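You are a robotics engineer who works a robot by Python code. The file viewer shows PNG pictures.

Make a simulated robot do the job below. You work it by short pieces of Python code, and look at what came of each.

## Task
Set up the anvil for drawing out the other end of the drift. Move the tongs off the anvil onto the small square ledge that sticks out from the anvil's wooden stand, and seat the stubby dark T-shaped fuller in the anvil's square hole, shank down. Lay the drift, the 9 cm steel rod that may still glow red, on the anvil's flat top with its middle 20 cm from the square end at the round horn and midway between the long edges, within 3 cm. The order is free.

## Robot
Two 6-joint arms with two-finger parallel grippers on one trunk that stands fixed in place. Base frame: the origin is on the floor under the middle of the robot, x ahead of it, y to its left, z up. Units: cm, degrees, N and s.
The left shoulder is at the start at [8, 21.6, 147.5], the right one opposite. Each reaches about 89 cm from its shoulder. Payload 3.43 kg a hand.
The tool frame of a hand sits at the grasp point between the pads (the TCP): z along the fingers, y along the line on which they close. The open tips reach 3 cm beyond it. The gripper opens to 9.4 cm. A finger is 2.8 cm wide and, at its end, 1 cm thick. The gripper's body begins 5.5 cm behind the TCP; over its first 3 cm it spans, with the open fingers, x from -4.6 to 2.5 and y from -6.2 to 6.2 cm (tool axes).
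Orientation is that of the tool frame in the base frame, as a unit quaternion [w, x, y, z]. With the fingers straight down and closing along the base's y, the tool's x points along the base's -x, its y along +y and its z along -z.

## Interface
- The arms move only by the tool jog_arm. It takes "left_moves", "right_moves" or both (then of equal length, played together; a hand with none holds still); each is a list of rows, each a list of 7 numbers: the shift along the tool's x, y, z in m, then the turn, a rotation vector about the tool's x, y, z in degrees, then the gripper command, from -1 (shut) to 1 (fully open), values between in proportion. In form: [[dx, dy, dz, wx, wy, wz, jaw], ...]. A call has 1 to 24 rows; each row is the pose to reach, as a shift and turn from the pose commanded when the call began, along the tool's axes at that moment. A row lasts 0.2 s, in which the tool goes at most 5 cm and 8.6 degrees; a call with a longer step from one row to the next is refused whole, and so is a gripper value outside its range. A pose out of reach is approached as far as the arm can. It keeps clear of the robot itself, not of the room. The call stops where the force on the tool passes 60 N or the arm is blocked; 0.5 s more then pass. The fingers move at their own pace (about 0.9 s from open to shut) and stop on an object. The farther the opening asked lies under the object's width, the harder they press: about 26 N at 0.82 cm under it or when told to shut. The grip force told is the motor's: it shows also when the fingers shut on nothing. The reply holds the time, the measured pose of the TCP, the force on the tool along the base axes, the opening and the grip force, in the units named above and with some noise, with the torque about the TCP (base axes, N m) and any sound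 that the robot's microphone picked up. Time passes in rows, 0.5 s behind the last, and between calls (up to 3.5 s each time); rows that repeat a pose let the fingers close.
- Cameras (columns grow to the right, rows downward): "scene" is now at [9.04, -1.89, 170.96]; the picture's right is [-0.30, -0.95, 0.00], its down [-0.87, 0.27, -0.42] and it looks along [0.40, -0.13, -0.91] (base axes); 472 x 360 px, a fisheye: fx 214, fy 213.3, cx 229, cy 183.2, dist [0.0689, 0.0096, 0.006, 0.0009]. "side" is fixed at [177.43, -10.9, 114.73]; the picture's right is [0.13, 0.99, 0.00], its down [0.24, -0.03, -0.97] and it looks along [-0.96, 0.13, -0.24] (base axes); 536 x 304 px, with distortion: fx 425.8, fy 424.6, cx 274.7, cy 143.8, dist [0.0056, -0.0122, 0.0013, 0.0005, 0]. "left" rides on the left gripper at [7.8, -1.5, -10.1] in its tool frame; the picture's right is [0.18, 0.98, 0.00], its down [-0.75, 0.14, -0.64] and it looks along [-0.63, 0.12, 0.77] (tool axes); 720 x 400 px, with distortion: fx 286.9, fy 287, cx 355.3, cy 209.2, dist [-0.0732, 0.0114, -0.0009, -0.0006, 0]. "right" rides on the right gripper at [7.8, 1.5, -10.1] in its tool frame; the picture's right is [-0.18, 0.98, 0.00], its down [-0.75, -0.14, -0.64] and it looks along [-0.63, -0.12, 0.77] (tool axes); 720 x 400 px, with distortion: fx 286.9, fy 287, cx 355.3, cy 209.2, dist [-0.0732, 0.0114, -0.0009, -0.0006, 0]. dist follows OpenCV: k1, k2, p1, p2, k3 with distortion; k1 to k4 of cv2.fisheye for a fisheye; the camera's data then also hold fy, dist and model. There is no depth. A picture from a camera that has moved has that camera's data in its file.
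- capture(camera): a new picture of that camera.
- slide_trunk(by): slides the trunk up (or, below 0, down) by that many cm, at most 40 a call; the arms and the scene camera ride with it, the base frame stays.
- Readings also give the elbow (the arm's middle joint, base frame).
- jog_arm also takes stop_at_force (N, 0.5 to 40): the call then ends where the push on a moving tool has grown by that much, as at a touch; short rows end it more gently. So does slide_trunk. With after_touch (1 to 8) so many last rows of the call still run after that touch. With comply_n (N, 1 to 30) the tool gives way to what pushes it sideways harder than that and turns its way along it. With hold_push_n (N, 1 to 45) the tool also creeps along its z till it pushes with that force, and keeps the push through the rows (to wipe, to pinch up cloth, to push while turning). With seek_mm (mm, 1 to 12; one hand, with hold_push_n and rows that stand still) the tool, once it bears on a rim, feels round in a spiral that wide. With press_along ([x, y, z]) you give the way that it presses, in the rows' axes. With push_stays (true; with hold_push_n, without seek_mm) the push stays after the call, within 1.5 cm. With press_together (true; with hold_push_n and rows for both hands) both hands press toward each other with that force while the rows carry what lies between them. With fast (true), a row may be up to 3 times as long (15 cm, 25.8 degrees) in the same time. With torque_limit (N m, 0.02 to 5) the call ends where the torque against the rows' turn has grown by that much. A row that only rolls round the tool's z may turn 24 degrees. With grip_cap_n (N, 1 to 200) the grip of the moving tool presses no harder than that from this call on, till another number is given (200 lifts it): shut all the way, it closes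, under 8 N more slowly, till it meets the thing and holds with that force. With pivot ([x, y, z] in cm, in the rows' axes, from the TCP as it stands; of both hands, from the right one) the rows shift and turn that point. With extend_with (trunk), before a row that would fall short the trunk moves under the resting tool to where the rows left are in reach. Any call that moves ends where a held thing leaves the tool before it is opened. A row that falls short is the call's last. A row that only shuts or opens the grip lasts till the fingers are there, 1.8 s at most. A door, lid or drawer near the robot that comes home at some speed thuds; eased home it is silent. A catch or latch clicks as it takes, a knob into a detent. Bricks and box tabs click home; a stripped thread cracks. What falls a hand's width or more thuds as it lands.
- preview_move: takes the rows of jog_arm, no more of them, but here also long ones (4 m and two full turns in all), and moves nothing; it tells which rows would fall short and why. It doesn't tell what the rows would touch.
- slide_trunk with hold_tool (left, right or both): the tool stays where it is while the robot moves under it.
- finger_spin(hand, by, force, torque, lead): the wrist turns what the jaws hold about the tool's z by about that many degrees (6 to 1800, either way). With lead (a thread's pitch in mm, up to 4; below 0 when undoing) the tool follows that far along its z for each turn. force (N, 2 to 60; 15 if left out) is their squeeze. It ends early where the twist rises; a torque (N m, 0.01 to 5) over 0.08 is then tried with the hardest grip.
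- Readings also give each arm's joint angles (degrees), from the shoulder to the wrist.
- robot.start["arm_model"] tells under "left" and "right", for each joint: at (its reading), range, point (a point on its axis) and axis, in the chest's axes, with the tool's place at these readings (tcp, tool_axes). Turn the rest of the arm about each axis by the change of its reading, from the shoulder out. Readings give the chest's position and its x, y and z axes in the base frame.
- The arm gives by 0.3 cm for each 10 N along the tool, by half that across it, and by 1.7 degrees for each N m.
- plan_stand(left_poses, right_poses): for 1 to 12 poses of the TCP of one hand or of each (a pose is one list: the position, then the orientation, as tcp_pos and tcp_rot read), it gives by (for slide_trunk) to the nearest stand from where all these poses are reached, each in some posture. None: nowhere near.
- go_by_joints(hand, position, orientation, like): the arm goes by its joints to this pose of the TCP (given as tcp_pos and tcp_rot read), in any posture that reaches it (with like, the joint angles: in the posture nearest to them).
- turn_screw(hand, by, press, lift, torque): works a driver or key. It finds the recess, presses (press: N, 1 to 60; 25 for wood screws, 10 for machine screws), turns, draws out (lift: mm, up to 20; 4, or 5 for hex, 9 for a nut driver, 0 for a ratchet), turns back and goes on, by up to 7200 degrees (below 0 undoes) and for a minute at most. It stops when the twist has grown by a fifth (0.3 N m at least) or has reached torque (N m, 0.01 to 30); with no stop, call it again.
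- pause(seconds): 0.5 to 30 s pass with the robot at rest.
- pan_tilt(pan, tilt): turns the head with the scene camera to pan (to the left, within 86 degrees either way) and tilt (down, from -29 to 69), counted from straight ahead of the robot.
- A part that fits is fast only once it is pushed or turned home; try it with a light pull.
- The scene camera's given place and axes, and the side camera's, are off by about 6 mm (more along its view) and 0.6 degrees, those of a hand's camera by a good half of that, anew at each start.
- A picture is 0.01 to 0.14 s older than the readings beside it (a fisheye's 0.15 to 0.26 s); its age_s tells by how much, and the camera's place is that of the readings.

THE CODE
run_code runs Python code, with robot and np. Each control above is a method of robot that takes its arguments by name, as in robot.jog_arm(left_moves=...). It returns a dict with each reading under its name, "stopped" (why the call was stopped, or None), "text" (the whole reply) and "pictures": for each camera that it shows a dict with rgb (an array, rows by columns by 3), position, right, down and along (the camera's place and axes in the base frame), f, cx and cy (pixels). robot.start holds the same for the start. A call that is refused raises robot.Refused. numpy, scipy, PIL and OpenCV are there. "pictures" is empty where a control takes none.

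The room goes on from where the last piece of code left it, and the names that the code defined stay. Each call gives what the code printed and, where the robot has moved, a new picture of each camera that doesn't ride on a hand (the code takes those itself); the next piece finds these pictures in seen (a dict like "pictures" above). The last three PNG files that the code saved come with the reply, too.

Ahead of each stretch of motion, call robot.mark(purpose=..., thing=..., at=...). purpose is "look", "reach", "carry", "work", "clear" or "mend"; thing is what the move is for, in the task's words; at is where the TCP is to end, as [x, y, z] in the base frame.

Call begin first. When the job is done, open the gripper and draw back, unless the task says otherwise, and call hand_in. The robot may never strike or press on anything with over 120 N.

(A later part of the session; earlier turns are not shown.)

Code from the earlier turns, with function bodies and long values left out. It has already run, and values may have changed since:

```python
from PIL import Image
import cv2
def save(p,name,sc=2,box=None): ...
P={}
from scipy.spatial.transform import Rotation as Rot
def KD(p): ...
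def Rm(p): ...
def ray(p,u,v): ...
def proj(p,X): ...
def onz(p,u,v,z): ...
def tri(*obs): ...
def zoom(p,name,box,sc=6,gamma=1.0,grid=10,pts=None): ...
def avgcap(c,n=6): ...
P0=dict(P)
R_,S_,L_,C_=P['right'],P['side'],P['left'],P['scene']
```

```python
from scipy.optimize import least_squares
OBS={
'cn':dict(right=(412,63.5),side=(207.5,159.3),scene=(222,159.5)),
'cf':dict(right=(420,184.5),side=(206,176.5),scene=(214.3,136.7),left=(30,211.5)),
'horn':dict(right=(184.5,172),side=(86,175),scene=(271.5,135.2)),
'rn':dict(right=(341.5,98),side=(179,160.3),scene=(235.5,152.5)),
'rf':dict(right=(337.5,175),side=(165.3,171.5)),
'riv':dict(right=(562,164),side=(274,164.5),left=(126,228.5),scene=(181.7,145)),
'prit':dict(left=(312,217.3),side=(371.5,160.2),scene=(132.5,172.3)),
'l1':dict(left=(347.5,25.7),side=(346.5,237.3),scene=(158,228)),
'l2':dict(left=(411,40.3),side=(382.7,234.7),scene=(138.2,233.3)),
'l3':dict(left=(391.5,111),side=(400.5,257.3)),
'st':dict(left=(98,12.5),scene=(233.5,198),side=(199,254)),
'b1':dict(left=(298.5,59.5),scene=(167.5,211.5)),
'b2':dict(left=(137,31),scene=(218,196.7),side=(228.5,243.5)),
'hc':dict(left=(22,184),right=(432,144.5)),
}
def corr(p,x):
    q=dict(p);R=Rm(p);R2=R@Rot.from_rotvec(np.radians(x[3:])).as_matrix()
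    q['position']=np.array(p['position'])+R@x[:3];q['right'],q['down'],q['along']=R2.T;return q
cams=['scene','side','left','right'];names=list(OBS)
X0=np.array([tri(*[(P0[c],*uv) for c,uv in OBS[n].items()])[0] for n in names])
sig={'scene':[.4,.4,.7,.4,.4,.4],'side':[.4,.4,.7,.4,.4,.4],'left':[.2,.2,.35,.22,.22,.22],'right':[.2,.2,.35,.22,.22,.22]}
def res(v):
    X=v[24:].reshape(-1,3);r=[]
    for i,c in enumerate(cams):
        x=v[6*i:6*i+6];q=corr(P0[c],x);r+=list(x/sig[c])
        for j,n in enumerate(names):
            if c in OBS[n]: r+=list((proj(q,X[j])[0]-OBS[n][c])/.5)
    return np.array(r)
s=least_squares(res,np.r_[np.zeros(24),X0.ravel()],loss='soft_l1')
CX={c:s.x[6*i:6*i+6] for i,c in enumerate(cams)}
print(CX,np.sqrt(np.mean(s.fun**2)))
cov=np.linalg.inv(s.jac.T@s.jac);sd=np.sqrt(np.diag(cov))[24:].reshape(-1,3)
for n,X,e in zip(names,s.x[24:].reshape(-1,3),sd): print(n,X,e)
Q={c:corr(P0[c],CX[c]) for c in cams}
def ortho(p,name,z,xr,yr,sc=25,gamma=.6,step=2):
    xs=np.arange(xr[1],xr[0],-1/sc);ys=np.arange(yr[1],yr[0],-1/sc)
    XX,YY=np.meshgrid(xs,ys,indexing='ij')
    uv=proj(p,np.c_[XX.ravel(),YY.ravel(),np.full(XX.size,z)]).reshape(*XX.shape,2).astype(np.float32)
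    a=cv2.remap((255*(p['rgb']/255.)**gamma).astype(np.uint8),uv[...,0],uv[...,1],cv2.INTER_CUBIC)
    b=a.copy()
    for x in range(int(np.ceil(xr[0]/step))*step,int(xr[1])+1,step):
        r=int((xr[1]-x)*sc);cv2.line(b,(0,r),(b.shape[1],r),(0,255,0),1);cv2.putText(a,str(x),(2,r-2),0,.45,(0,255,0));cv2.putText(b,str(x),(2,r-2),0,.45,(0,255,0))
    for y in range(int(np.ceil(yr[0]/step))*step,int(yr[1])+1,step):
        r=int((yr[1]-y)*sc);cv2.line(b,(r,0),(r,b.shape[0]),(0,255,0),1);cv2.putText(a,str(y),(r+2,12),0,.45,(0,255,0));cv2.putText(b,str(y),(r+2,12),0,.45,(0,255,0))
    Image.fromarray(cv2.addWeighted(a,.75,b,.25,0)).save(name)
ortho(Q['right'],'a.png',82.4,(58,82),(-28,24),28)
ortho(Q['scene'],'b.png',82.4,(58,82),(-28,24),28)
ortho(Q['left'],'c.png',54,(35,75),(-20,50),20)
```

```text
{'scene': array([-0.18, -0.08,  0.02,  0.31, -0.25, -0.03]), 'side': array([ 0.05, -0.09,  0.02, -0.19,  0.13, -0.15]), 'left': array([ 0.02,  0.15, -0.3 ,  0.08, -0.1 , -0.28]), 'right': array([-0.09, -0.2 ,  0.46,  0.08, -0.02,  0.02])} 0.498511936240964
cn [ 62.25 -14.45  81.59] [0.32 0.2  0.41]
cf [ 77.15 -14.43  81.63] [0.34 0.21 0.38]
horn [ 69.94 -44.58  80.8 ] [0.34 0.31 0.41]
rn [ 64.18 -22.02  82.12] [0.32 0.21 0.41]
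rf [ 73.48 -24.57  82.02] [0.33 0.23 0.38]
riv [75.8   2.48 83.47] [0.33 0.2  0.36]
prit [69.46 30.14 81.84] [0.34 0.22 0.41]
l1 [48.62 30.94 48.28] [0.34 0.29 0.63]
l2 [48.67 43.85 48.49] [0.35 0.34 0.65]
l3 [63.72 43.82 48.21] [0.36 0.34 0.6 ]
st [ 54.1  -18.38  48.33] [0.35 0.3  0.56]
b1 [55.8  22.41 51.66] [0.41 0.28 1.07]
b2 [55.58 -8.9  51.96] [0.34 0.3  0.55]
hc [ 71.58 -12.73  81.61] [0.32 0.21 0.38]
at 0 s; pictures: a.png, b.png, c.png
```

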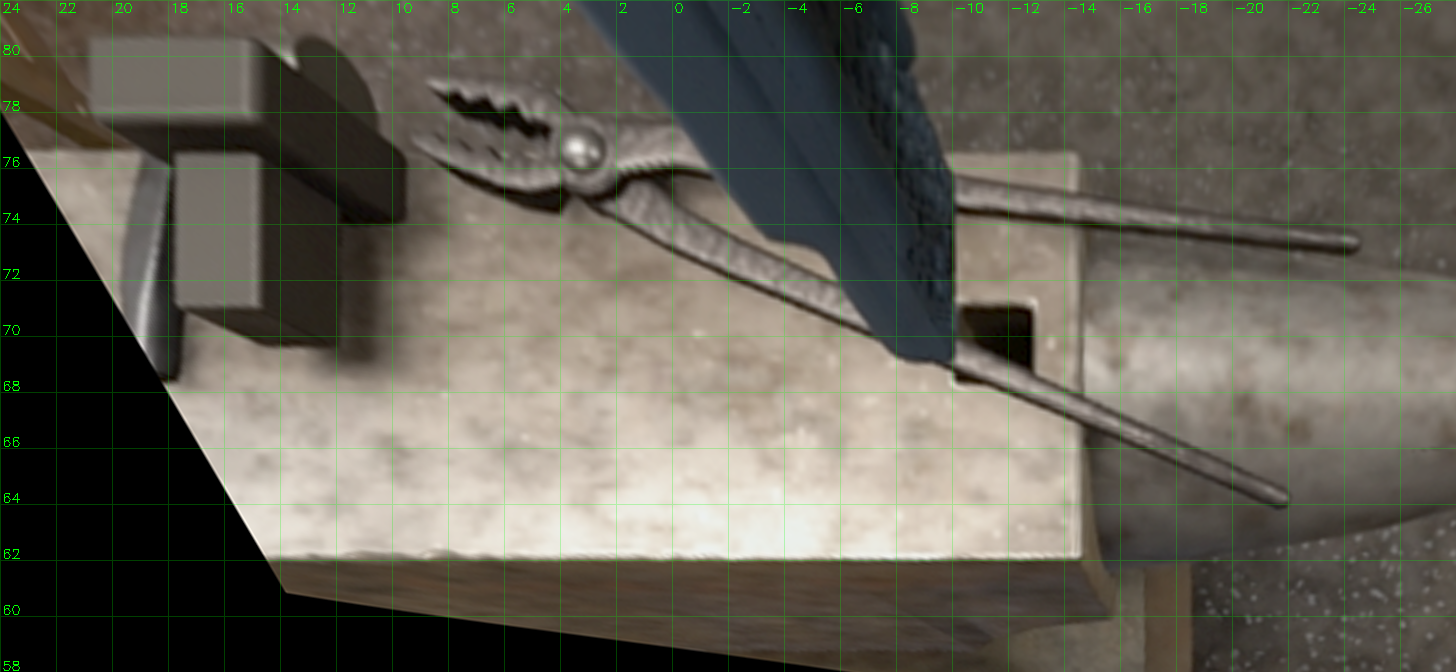

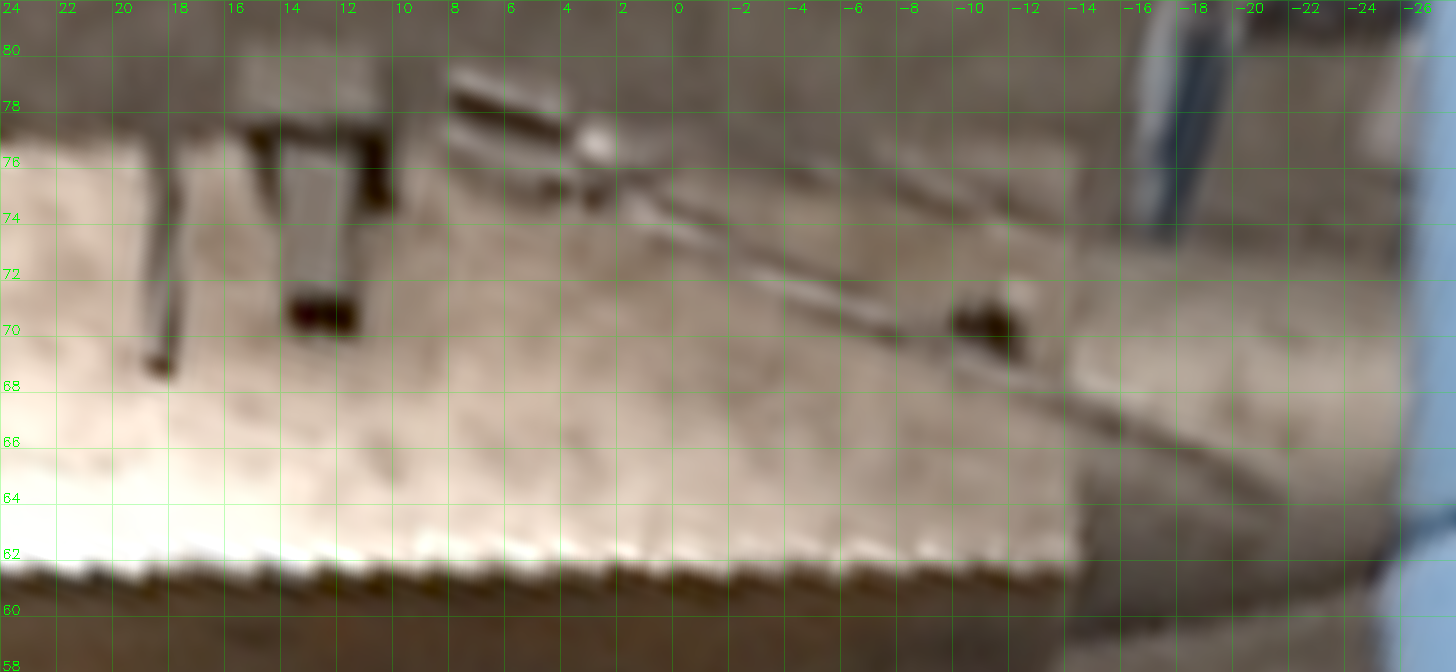

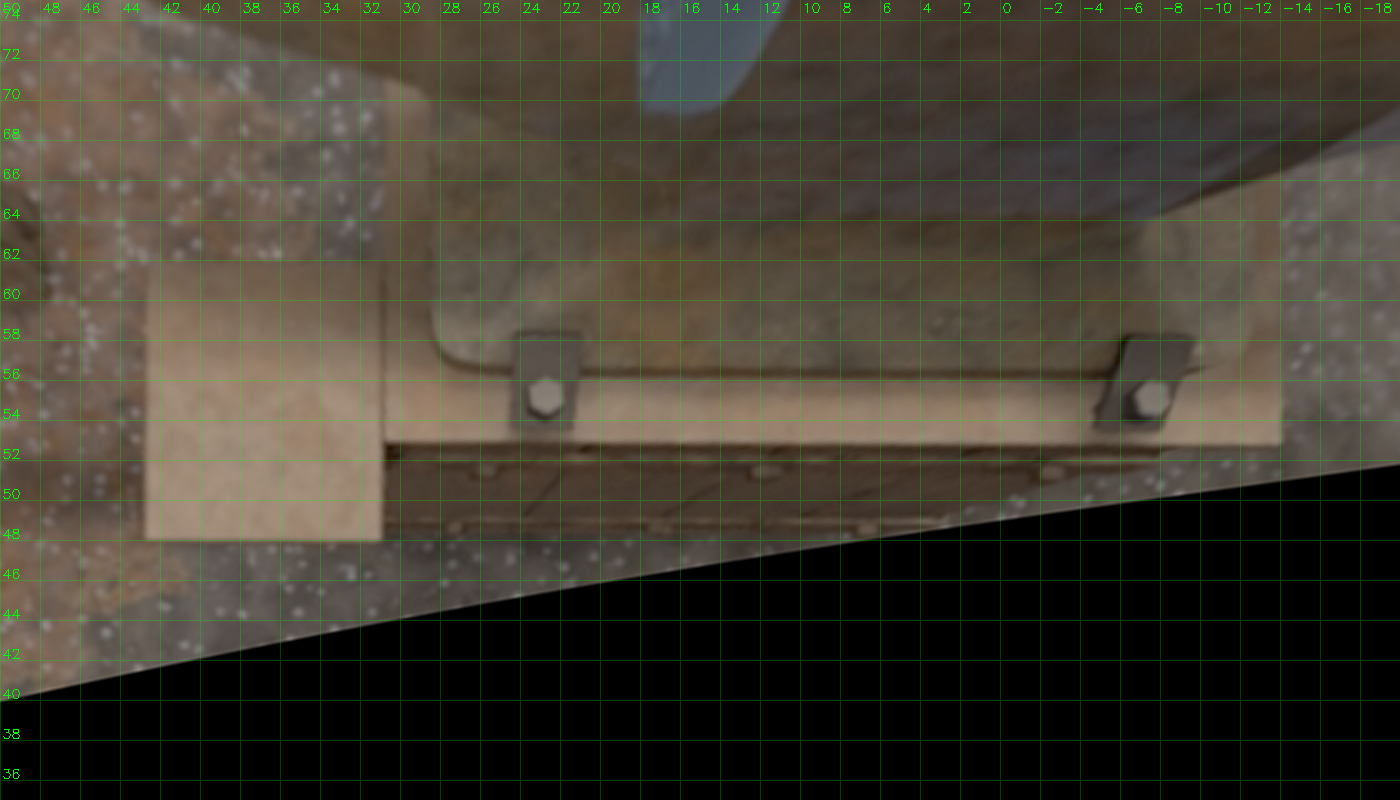

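```python
zoom(P0['side'],'a.png',(285,138,350,182),20,.6,grid=5)
zoom(P0['side'],'b.png',(195,148,300,185),14,.6,grid=5)
zoom(P0['side'],'c.png',(140,0,420,110),5,.6,grid=10)
def quat(R):
    q=Rot.from_matrix(R).as_quat();return [float(q[3]),float(q[0]),float(q[1]),float(q[2])]
def mat(q): return Rot.from_quat([q[1],q[2],q[3],q[0]]).as_matrix()
def rx(a): return Rot.from_euler('x',a,degrees=True).as_matrix()
def ry(a): return Rot.from_euler('y',a,degrees=True).as_matrix()
def rz(a): return Rot.from_euler('z',a,degrees=True).as_matrix()
D=np.diag([-1.,1,-1])
def ori(yaw=0,fwd=0,side=0): return rz(yaw)@rx(side)@ry(-fwd)@D
for f in [0,2,3,4,5,6,8,10,15]:
    r=robot.plan_stand(left_poses=[[76.2,12.7,85.8]+quat(ori(0,f))]);print(f,r['text'])
for f in [90,95,100]:
    r=robot.plan_stand(left_poses=[[68.2,-11.3,83.5]+quat(ori(0,f)),[68.2,-11.3,90]+quat(ori(0,f))]);print(f,r['text'])
r=robot.plan_stand(right_poses=[[73.8,-4.8,84.5]+quat(ori(75,35))]);print(r['text'])
r=robot.plan_stand(right_poses=[[55,36.5,51.5]+quat(ori(35,35))]);print(r['text'])
```

```text
0 by: None
2 by: None
3 by: None
4 by: None
5 by: None
6 by: None
8 by: None
10 by: None
15 by: -40.0
90 by: -50.0
95 by: -50.0
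100 by: -50.0
by: -40.0
by: None
at 0 s; pictures: scene, side, a.png, b.png, c.png
```

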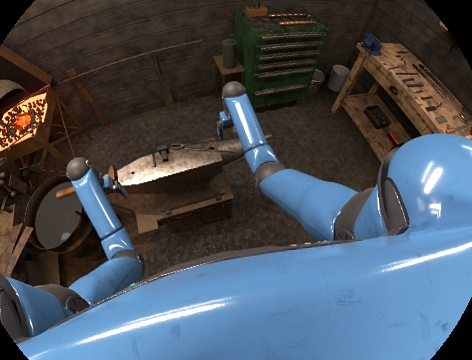

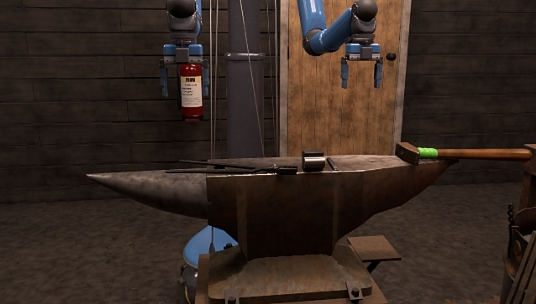

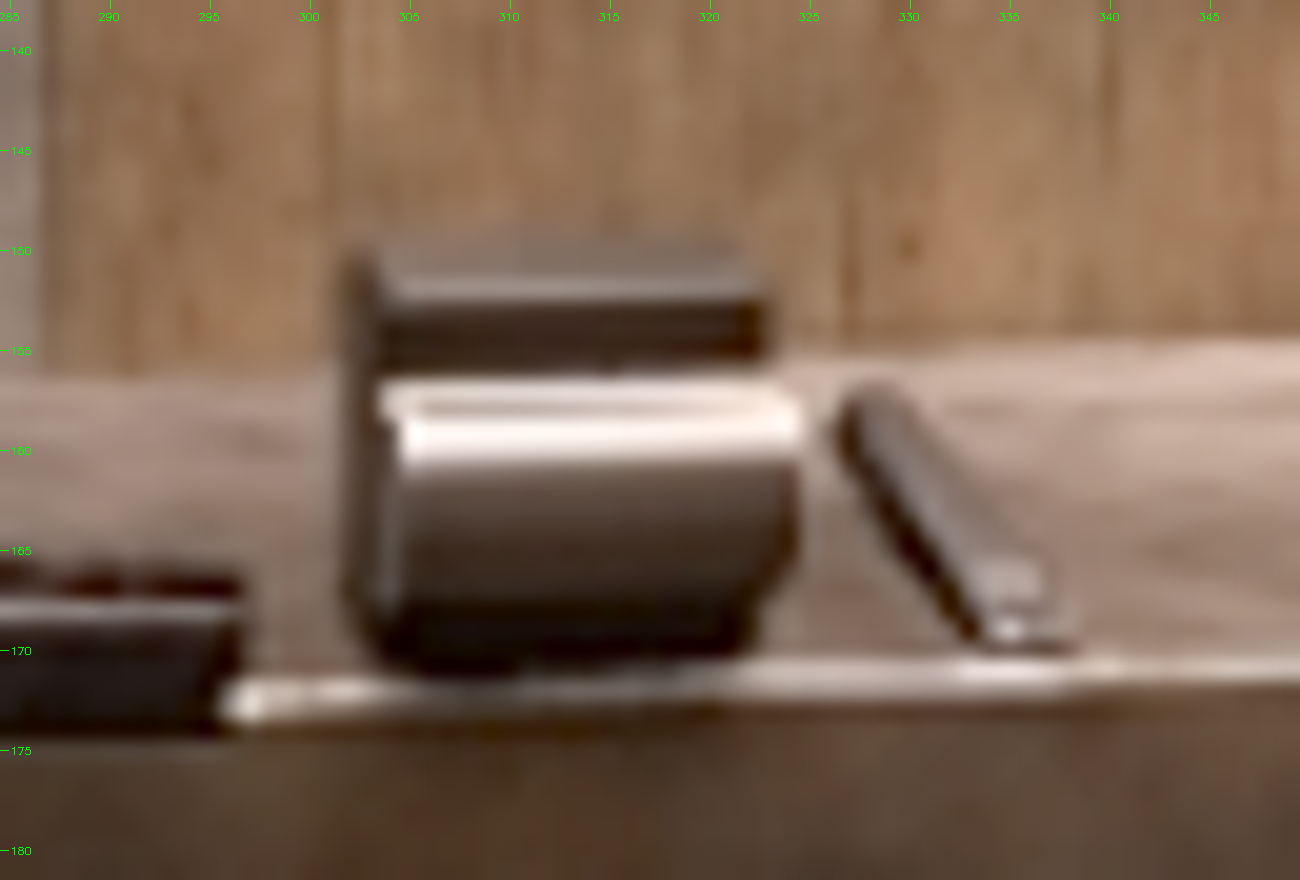

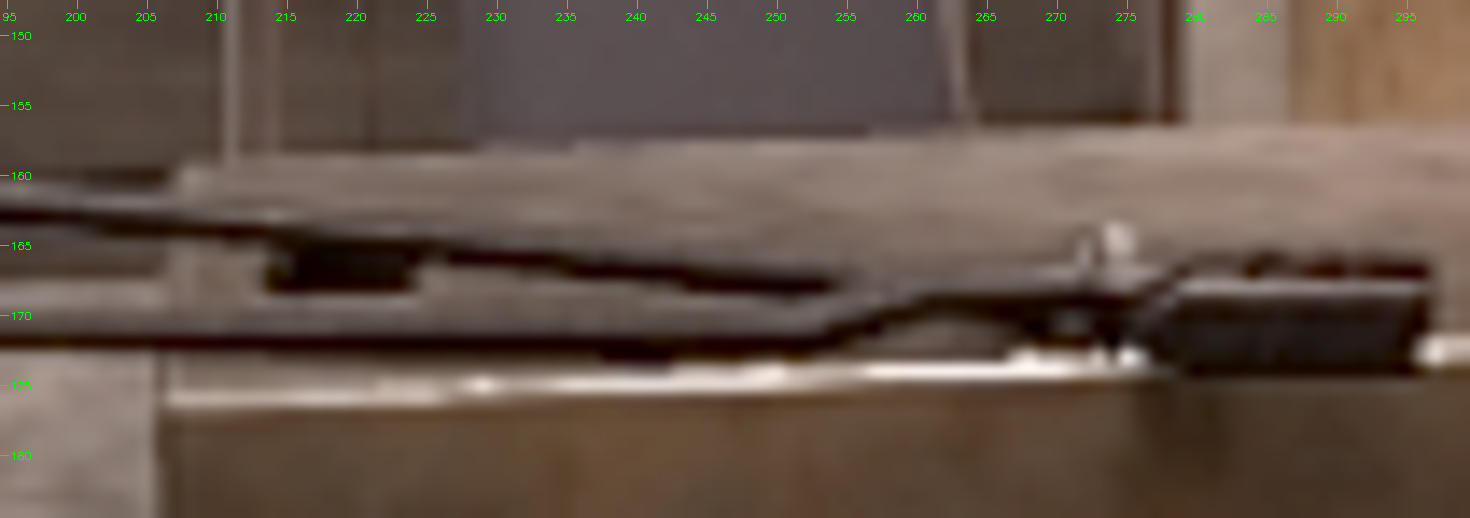

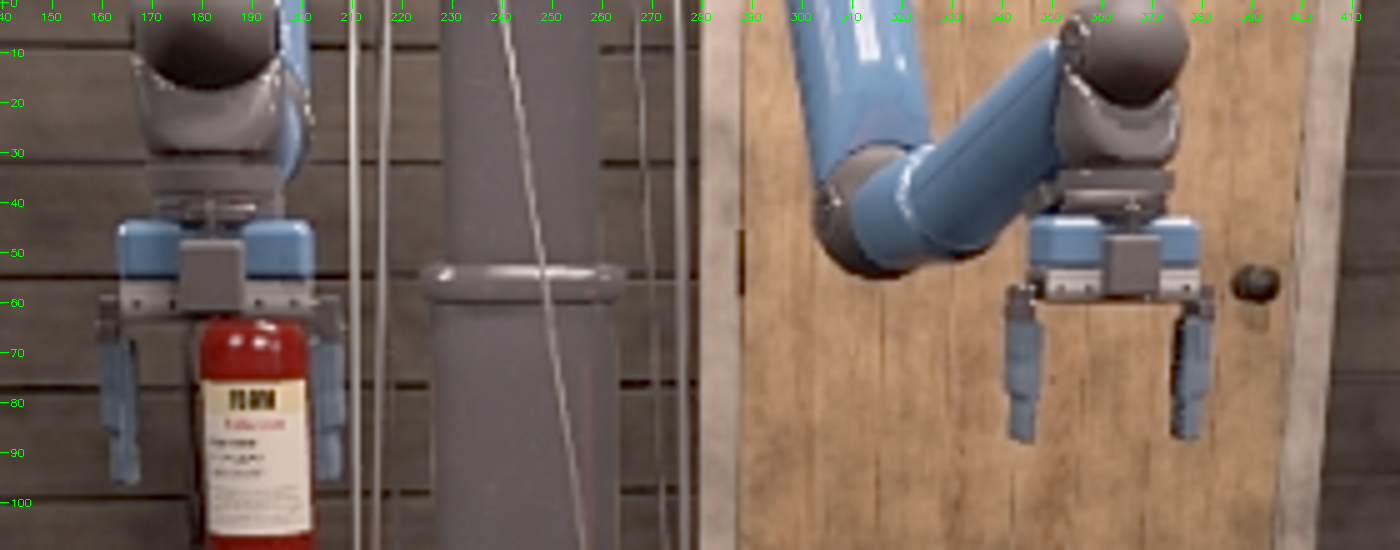

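```python
ZA=81.63
# fit fuller: x0 shoulder plane, yc, block L(y) H(z) T(x), shank s, len, yaw
def fpts(v):
    x0,yc,L,H,T,s_,ln,yw=v;Rz=rz(yw);c=np.array([x0,yc,ZA+H/2])
    l=[(0,-L/2,H/2),(0,L/2,H/2),(T,-L/2,H/2),(T,L/2,H/2),(0,-L/2,-H/2),(T,-L/2,-H/2),(-ln,-s_/2,s_/2),(-ln,s_/2,s_/2),(-ln,-s_/2,-s_/2),(-ln,s_/2,-s_/2),(0,-s_/2,s_/2),(0,s_/2,s_/2)]
    return c+np.array(l)@Rz.T
ob=np.array([(650.5,158.3),(694.5,151.7),(640,177),(683,171.3),(619.5,138.5),(612.5,155),(674.5,107),(700.5,103.3),(655.5,98.5),(679,95),(653,150),(678,146.7)])
def rr(v):
    X=fpts(v);r=list((proj(Q['right'],X)-ob).ravel())
    r+=list((proj(Q['side'],X[[2,3]])-np.array([(303.3,152.8),(322.9,152.3)])).ravel()*2)
    return r
s=least_squares(rr,[74.7,12.7,5,4.4,2.2,2.4,5,0]);print(s.x,np.abs(s.fun).max());FUL=s.x
print('ridge',onz(Q['right'],625.5,180,ZA+FUL[3]/2+.5))
print('hole',[onz(Q['right'],*uv,ZA) for uv in [(432.3,143.3),(457,117.7),(431.5,124),(455,140.3)]])
print('drift',tri((Q['scene'],154.3,166),(Q['side'],328,159),(Q['right'],717,82)),tri((Q['scene'],152.7,153),(Q['side'],335,168.8)))
print('rein pts',[onz(Q['right'],*uv,ZA+.6) for uv in [(490,129),(490,138),(520,137),(520,146.5),(450,167),(450,174),(535,165),(535,174)]])
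AM=robot.start['arm_model']
def fk(h,q,cz):
    m=AM[h];R=np.eye(3);t=np.zeros(3);pts=[]
    for i in range(7):
        p=np.array(m['point'][i]);pts.append(R@p+t);a=np.array(m['axis'][i])
        if np.linalg.norm(a)<.5: continue
        Ri=Rot.from_rotvec(a/np.linalg.norm(a)*np.radians(q[i]-m['at'][i])).as_matrix()
        t=t+R@(p-Ri@p);R=R@Ri
    c=np.array([.08,.09,cz])
    return R@np.array(m['tcp'])+t+c,R@np.array(m['tool_axes']).T,np.array(pts)+c
idx=[0,1,3,4,5,6]
def ik(h,p,R,cz,q0=None):
    m=AM[h];q=np.array(m['at'] if q0 is None else q0,float);rg=np.array(m['range'])[idx].copy();rg[2,0]=12.5;rg[4]=[-150,150];rg[3]=[-360,360];rg[5]=[-360,360]
    def f(v):
        qq=q.copy();qq[idx]=v;a,b,_=fk(h,qq,cz);return np.r_[a-p,20*Rot.from_matrix(b@R.T).as_rotvec()]
    s=least_squares(f,np.clip(q[idx],rg[:,0]+.5,rg[:,1]-.5),bounds=(rg[:,0],rg[:,1]));q[idx]=s.x
    return q,float(np.linalg.norm(s.fun))
# real reach limit from preview
for x in [66,68,69,70,71,72,73]:
    p=np.array([x,21.65,102.7]);d=D.T@(p-np.array(robot.start['left_tcp_pos']))/100
    r=robot.preview_move(left_moves=[list(d)+[0,0,0,1]]);print(x,np.linalg.norm(p+[0,0,20.5]-np.array([8.04,21.65,147.55])).round(1),ik('left',p,D,147.53)[0],r['text'])
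```

```text
[74.33 12.54  4.93  5.08  2.51  2.67  4.98 -1.42] 2.6197981218757604
ridge [78.74 10.5  84.67]
hole [array([ 71.43, -12.69,  81.63]), array([68.74, -9.88, 81.63]), array([ 69.  , -12.73,  81.63]), array([ 71.51, -10.03,  81.63])]
drift (array([68.82, 18.28, 82.42]), [0.13, 0.08, 0.06]) (array([77.  , 18.07, 82.24]), [0.15, 0.15])
rein pts [array([70.44, -6.28, 82.23]), array([71.57, -6.17, 82.23]), array([72.03, -2.66, 82.23]), array([73.3 , -2.45, 82.23]), array([ 74.71, -10.72,  82.23]), array([ 75.74, -10.7 ,  82.23]), array([76.28, -0.09, 82.23]), array([77.67,  0.19, 82.23])]
66 62.9 [ -0.    39.71   0.    59.01   0.01 -98.73   0.  ] every row is in reach
68 64.7 [ -0.    44.39   0.    50.37   0.01 -94.78   0.  ] every row is in reach
69 65.6 [ -0.    47.11   0.    45.22   0.01 -92.35   0.  ] every row is in reach
70 66.6 [ -0.    50.27   0.    39.12   0.01 -89.4    0.  ] every row is in reach
71 67.5 [ -0.    54.3    0.    31.14   0.01 -85.45   0.  ] every row is in reach
72 68.4 [ -0.    63.31   0.    12.5    0.01 -75.77   0.  ] every row is in reach
73 69.4 [ -0.    63.46   0.    12.5    0.01 -74.59   0.  ] left hand would fall short: row 1 (row 1: the arm is stretched; short by 1.0 cm and 0.0 degrees; the last pose is in reach with the trunk moved by -5.0 cm; with extend_with the robot looks for a place from which the rows are in reach)
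at 0 s; pictures: scene, side
```

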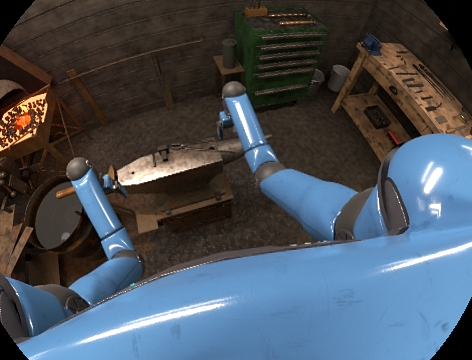

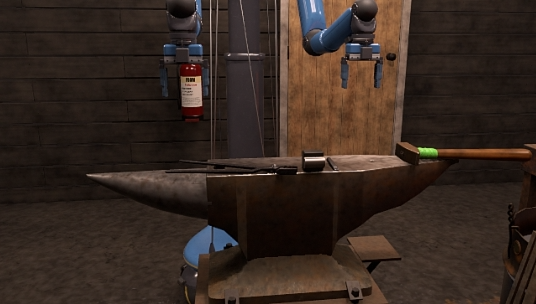

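```python
CZ=107.53
st=robot.start
CMD={h:(np.array(st[h+'_tcp_pos']),mat(st[h+'_tcp_rot'])) for h in ['left','right']}
def row(h,p,R,g,base=None):
    p0,R0=base or CMD[h]
    return [float(v) for v in list(R0.T@(np.array(p)-p0)/100)+list(np.degrees(Rot.from_matrix(R0.T@R).as_rotvec()))+[np.clip(2*g/9.4-1,-1,1)]]
up=np.array([0,0,40.])
def prev(h,poses,dz=40):
    rows=[row(h,np.array(p)+[0,0,dz],R,9.4) for p,R in poses]
    print(robot.preview_move(**{h+'_moves':rows})['text'])
    q=None
    for p,R in poses:
        q,e=ik(h,np.array(p),R,147.53-dz,q);print('   ',np.array(p),q,round(e,2))
mid=([66,20,80],ori(0,30))
prev('left',[mid,([72,-3.3,90],ori(66,0,12)),([72,-3.3,84.7],ori(66,0,6))])
prev('left',[mid,([72,-3.3,90],ori(66,0,-12)),([72,-3.3,84.7],ori(66,0,-6))])
prev('left',[mid,([76.1,12.5,93],ori(0,8)),([76.1,12.5,86.8],ori(0,5)),([72,3,94],ori(0,50)),([67.4,-11.3,90],ori(0,95)),([67.4,-11.3,83.4],ori(0,95)),([61.4,-11.3,84.4],ori(0,95))])
prev('left',[([52,35,62],ori(16,10)),([55.5,39,51.4],ori(16,0,-6))])
zoom(P0['left'],'a.png',(160,105,540,290),4,.4)
zoom(P0['scene'],'b.png',(0,130,180,290),8,.5)
zoom(P0['side'],'c.png',(380,120,536,304),7,.5)
```

```text
left hand would fall short: row 2, 3 (row 2: joint 5 at its end (1 is at the shoulder); short by 16.8 cm and 49.0 degrees; no clear posture reaches the last pose from here; it does with the tool turned by [-12.0, -27.0, 0.0] degrees about the base axes; with extend_with the robot looks for a place from which the rows are in reach)
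    [66 20 80] [  -1.98   31.57    0.    101.85   -1.01 -103.44    1.48] 0.0
    [72.  -3.3 90. ] [ -21.47   86.47    0.     12.5    -0.54 -104.43   87.33] 3.21
    [72.  -3.3 84.7] [-21.4   82.2    0.    12.5   -0.26 -97.23  87.36] 1.7
every row is in reach
    [66 20 80] [  -1.98   31.57    0.    101.85   -1.01 -103.44    1.48] 0.0
    [72.  -3.3 90. ] [ -21.14   68.08    0.     51.75    0.64 -107.86   87.4 ] 0.0
    [72.  -3.3 84.7] [ -21.23   69.55    0.     39.23    0.31 -102.8    87.31] 0.0
left hand would fall short: row 6, 7 (row 6: the arm would meet the other arm; short by 5.0 cm and 0.0 degrees; the last pose is in reach with the trunk moved by -5.0 cm; with extend_with the robot looks for a place from which the rows are in reach)
    [66 20 80] [  -1.98   31.57    0.    101.85   -1.01 -103.44    1.48] 0.0
    [76.1 12.5 93. ] [  -7.99   75.19    0.     42.4    -1.17 -109.67    7.52] 0.0
    [76.1 12.5 86.8] [  -7.86   72.62    0.     36.6    -0.7  -104.27    7.66] 0.0
    [72  3 94] [-21.13  46.02   0.    94.41 -16.04 -92.32  13.29] 0.0
    [ 67.4 -11.3  90. ] [-40.25  29.03   0.    86.89 -68.44 -43.79  57.11] 0.0
    [ 67.4 -11.3  83.4] [-40.26  26.36   0.    79.09 -79.54 -40.89  72.08] 0.0
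    [ 61.4 -11.3  84.4] [-45.03  19.56   0.    91.52 -76.26 -46.51  65.48] 0.0
every row is in reach
    [52 35 62] [  16.97   12.96    0.    100.26    0.17 -103.24   -0.91] 0.0
    [55.5 39.  51.4] [ 22.5   25.8    0.    62.3    5.96 -88.8   -6.66] 0.0
at 0 s; pictures: scene, side, a.png, b.png, c.png
```

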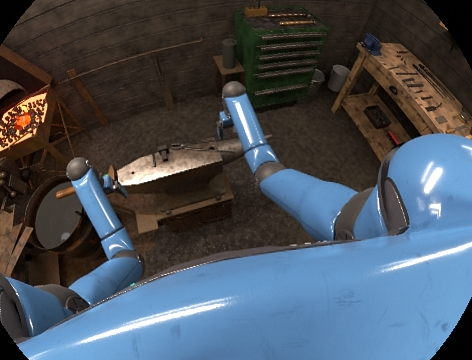

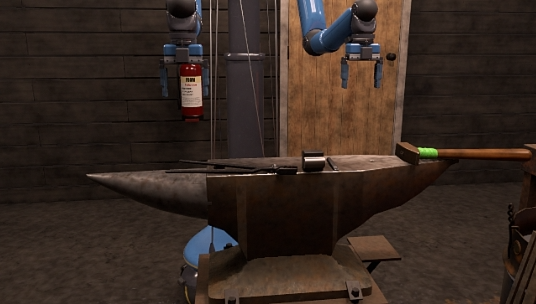

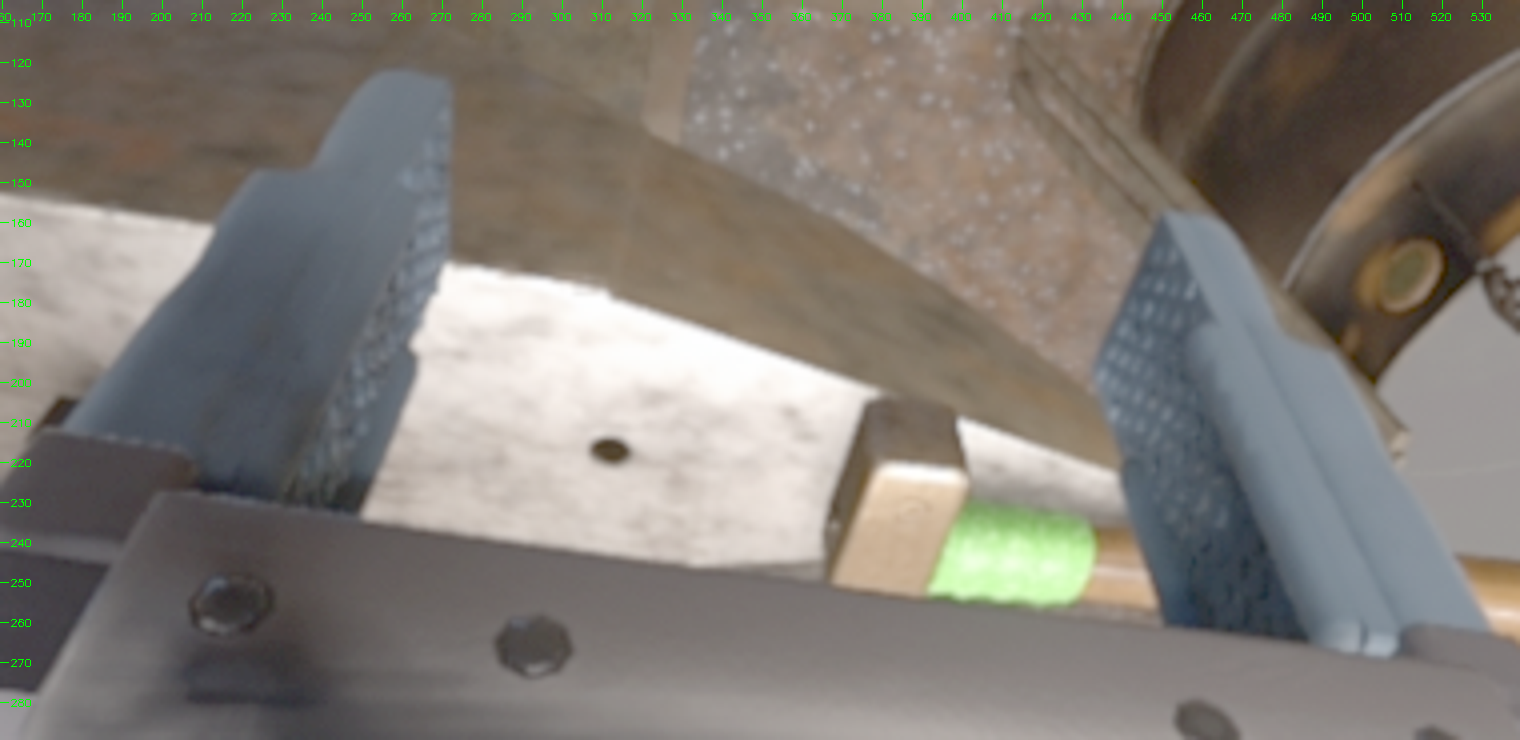

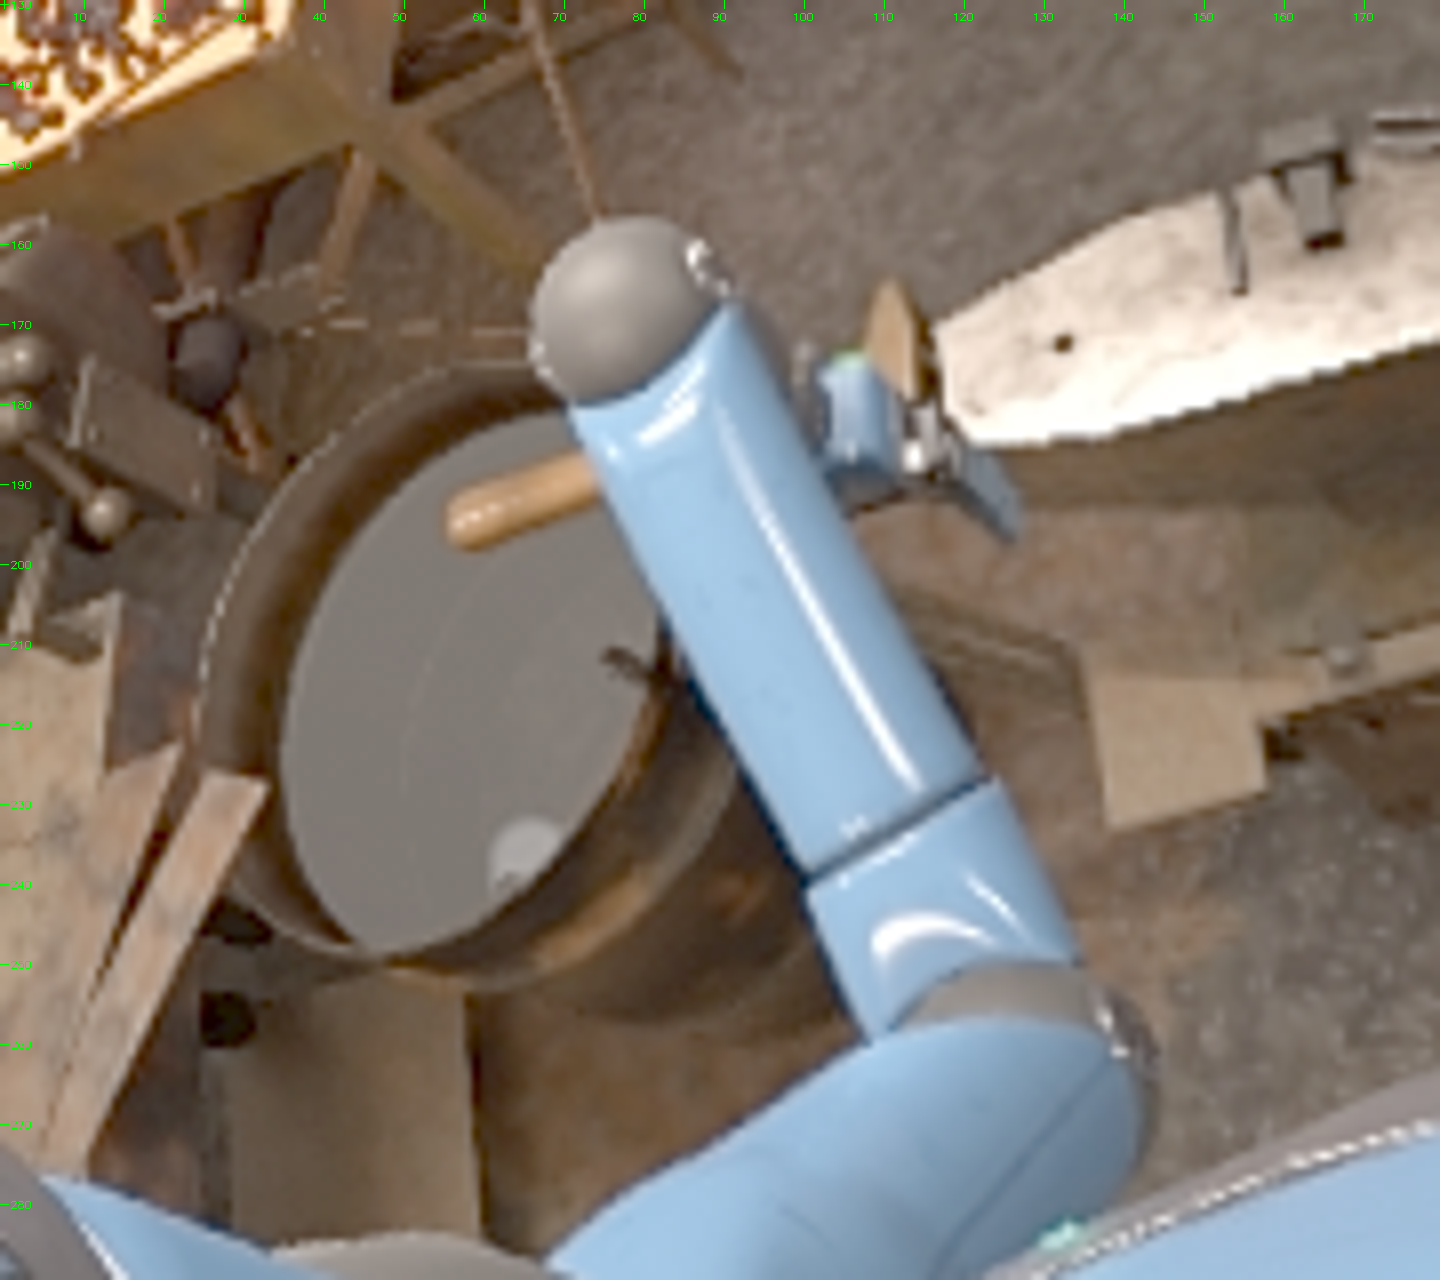

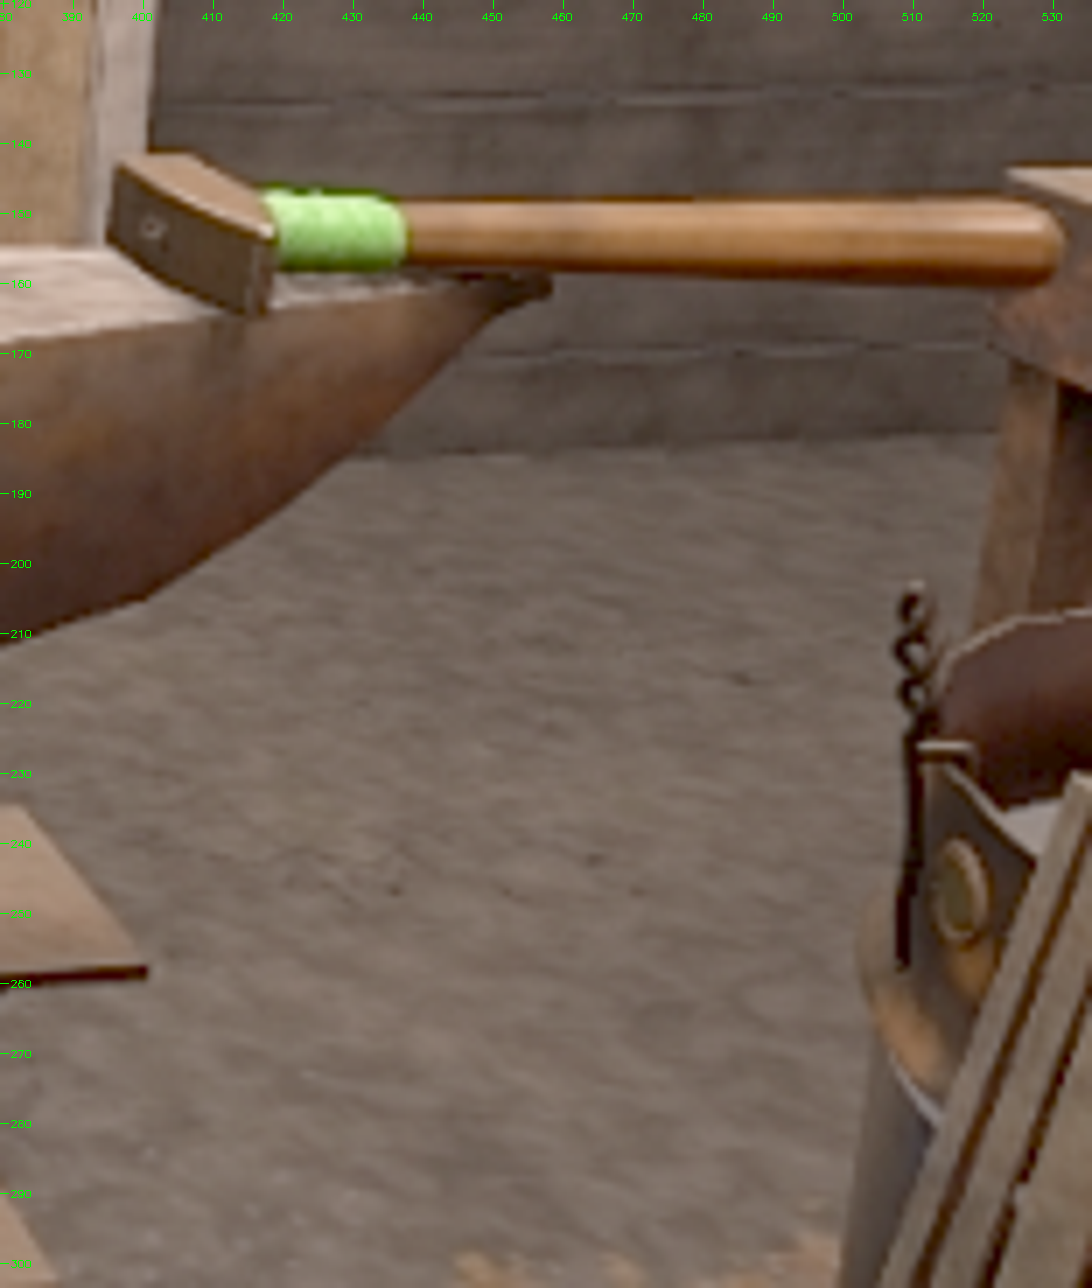

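```python
def handcam(h,p,R):
    sg=1 if h=='right' else -1
    q=dict(P0[h]);Rt=D.T@Rm(P0[h]);q['position']=np.array(p)+R@np.array([7.8,1.5*sg,-10.1]);q['right'],q['down'],q['along']=(R@Rt).T;return q
mask=np.ones((400,720),np.uint8)
for poly in [[(252,157),(266,157),(283,200),(265,280),(170,280),(218,195),(235,188)],[(457,122),(478,122),(497,148),(515,150),(575,225),(605,245),(628,300),(630,400),(500,400),(484,250),(457,175)],[(150,280),(560,243),(630,400),(110,400)]]:
    cv2.fillPoly(mask,[np.array(poly)],0)
mask[[0,-1]]=0;mask[:,[0,-1]]=0
dt=cv2.distanceTransform(mask,cv2.DIST_L2,5)
def j5(h,p,R,cz):
    S=np.array([8.04,21.65 if h=='left' else -21.48,cz]);W=np.array(p)-20.5*R[:,2];d=W-S;L=np.linalg.norm(d)
    if L>68.3: return 999,L
    el=np.arctan2(d[2],np.hypot(*d[:2]))+np.arccos((L*L+31.97**2-36.43**2)/(2*L*31.97))+np.radians(6.65);az=np.arctan2(d[1],d[0])
    a=np.array([np.cos(el)*np.cos(az),np.cos(el)*np.sin(az),np.sin(el)]);return np.degrees(np.arccos(a@R[:,2])),L
T=np.array([[70.1,-11.35,81.6],[70.1,-11.35,86],[68,-11.35,81.6],[72,-11.35,81.6],[72,-3.3,82]])
best=[]
rng=np.random.default_rng(0)
for i in range(40000):
    p=np.array([rng.uniform(58,80),rng.uniform(-42,-30),rng.uniform(92,106)]);a=(rng.uniform(-10,100),rng.uniform(-10,60),rng.uniform(-50,30));R=ori(*a)
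    if j5('right',p,R,107)[0]>110 or j5('right',p,R,147.5)[1]>66: continue
    c=handcam('right',p,R)
    if ((T-c['position'])@c['along']).min()<8: continue
    uv=proj(c,T).round().astype(int)
    if uv.min()<0 or uv[:,0].max()>719 or uv[:,1].max()>399: continue
    m=dt[uv[:,1],uv[:,0]].min()
    if m<22: continue
    ang=np.degrees(Rot.from_matrix(D.T@R).magnitude())
    best.append((ang+2*abs(c['position'][0]-70),m,p,np.array(a),c['position'],uv[0]))
best.sort(key=lambda b:b[0])
for b in best[:12]: print(b)
```

```text
(np.float64(65.66186314154747), np.float32(53.0), array([ 76.53, -36.01, 104.35]), array([ 44.15,  26.64, -18.75]), array([ 66.05, -41.72, 109.11]), array([639,  84]))
(np.float64(68.78289347920604), np.float32(29.0), array([ 73.21, -35.46,  95.83]), array([ 35.7 ,  27.64, -20.44]), array([ 61.89, -39.58, 100.3 ]), array([657, 151]))
(np.float64(68.95851425889144), np.float32(33.0), array([ 76.43, -35.26, 104.92]), array([ 45.15,  33.31, -15.85]), array([ 66.09, -41.99, 108.51]), array([621,  45]))
(np.float64(70.15636094476383), np.float32(54.0), array([ 75.49, -33.27, 102.42]), array([ 47.51,  18.3 , -26.35]), array([ 65.01, -38.02, 108.15]), array([636, 144]))
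(np.float64(72.21542452138786), np.float32(26.0), array([ 75.1 , -30.74, 100.5 ]), array([ 43.04,  36.71, -14.92]), array([ 64.52, -37.43, 103.43]), array([604,  39]))
(np.float64(72.31939846247928), np.float32(48.0), array([ 74.95, -34.53, 102.22]), array([ 45.27,  23.72, -25.83]), array([ 64.21, -39.66, 107.06]), array([642, 133]))
(np.float64(73.51616810485788), np.float32(60.0), array([ 71.66, -41.01,  98.65]), array([ 35.42,  35.89, -12.92]), array([ 60.37, -46.25, 101.84]), array([634, 101]))
(np.float64(73.54959305163547), np.float32(53.0), array([ 73.5 , -39.01, 102.09]), array([ 40.65,  37.41, -12.71]), array([ 62.72, -45.39, 104.97]), array([614,  63]))
(np.float64(74.02354653591073), np.float32(28.0), array([ 73.57, -32.78,  96.99]), array([ 33.11,  40.77, -16.37]), array([ 61.92, -37.8 ,  99.02]), array([653,  63]))
(np.float64(75.1501552497017), np.float32(22.0), array([ 76.01, -37.07,  99.77]), array([ 48.46,  22.65, -30.96]), array([ 65.26, -42.36, 104.42]), array([665, 195]))
(np.float64(75.18445769944506), np.float32(30.0), array([ 79.12, -32.2 , 105.99]), array([ 59.27,  18.09, -33.3 ]), array([ 69.27, -38.61, 111.17]), array([659, 146]))
(np.float64(75.64833776934313), np.float32(46.0), array([ 75.7 , -33.1 , 103.39]), array([ 49.88,  35.94, -17.83]), array([ 65.88, -40.84, 106.36]), array([598,  54]))
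at 0 s; pictures: none, as the robot has not moved
```

```python
from scipy.interpolate import PchipInterpolator
GAP={'left':9.4,'right':9.4}
def path(h,wps,v=4.0,w=7.0,n=None,base=None):
    p0,R0=base or CMD[h];ps=[p0]+[np.array(a[0],float) for a in wps];Rs=[R0]+[a[1] for a in wps];gs=[GAP[h]]+[a[2] for a in wps]
    rv=[Rot.from_matrix(R0.T@R).as_rotvec() for R in Rs]
    t=[0]
    for i in range(1,len(ps)):
        vv=wps[i-1][3] if len(wps[i-1])>3 else v
        t.append(t[-1]+max(np.linalg.norm(ps[i]-ps[i-1])/vv,np.degrees(Rot.from_matrix(Rs[i-1].T@Rs[i]).magnitude())/w,.3))
    f=PchipInterpolator(t,np.c_[ps,rv,gs])
    N=n or int(np.ceil(t[-1]+1.5))
    while True:
        sp=np.minimum(1,np.minimum((np.arange(N)+.8)/2.3,(N-np.arange(N)-.2)/2.3));s=np.cumsum(sp)/sp.sum()*t[-1]
        out=[(x[:3],R0@Rot.from_rotvec(x[3:6]).as_matrix(),x[6]) for x in f(s)]
        al=[(p0,R0)]+out
        if max(np.linalg.norm(al[i+1][0]-al[i][0]) for i in range(N))<4.9 and max(np.degrees(Rot.from_matrix(al[i][1].T@al[i+1][1]).magnitude()) for i in range(N))<8.3: return out
        N+=1
def check(h,out,cz):
    a=np.array([j5(h,p,R,cz) for p,R,g in out]);print(h,len(out),'rows; max j5 %.1f  max reach %.1f'%(a[:,0].max(),a[:,1].max()));return a
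def show(r,hs=('left',)):
    print('stopped:',r['stopped'],'t',r['time_s'],'chest',r.get('chest position'))
    for h in hs: print(h,*[(k,r[h+'_'+k]) for k in ['tcp_pos','tcp_rot','force','torque','finger_gap','grip_force','joint angles']])
    for k in r:
        if 'sound' in k or 'hear' in k: print(k,r[k])
def run(outs,**kw):
    global last
    r=robot.jog_arm(**{h+'_moves':[row(h,*o) for o in outs[h]] for h in outs},**kw);last=r
    for h in outs:
        GAP[h]=outs[h][-1][2]
        if r['stopped'] or 'hold_push_n' in kw or 'comply_n' in kw: CMD[h]=(np.array(r[h+'_tcp_pos']),mat(r[h+'_tcp_rot']))
        else: CMD[h]=outs[h][-1][:2]
    show(r,list(outs));return r
PR,RR=np.array([75,-35,101.]),ori(47,27,-21)
PL,RL=np.array([72,-3.3,97.]),ori(66,0,-24)
for cz in [147.5,127,107.5]: print(j5('right',PR,RR,cz),j5('left',PL,RL,cz))
print(proj(handcam('right',PR,RR),T))
oL=path('left',[(PL,RL,5)]);oR=path('right',[(PR,RR,9.4)],n=len(oL))
check('left',oL,147.5);check('right',oR,147.5)
pv=robot.preview_move(left_moves=[row('left',*o) for o in oL],right_moves=[row('right',*o) for o in oR]);print(pv['text'])
```

```text
(np.float64(59.55212638717786), np.float64(65.07883726108767)) (np.float64(49.804361934697745), np.float64(68.18181703774798))
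(np.float64(90.4671050533427), np.float64(58.72099303576159)) (np.float64(90.20301172771471), np.float64(61.370555901975884))
(np.float64(108.40511684322644), np.float64(58.986863882320286)) (np.float64(109.53200545169858), np.float64(60.88493019707592))
[[616.67 122.48]
 [619.51 159.27]
 [643.39 115.22]
 [594.66 128.46]
 [615.68 169.15]]
left 13 rows; max j5 114.3  max reach 68.2
right 13 rows; max j5 103.0  max reach 65.1
every row is in reach
at 0 s; pictures: scene, side
```

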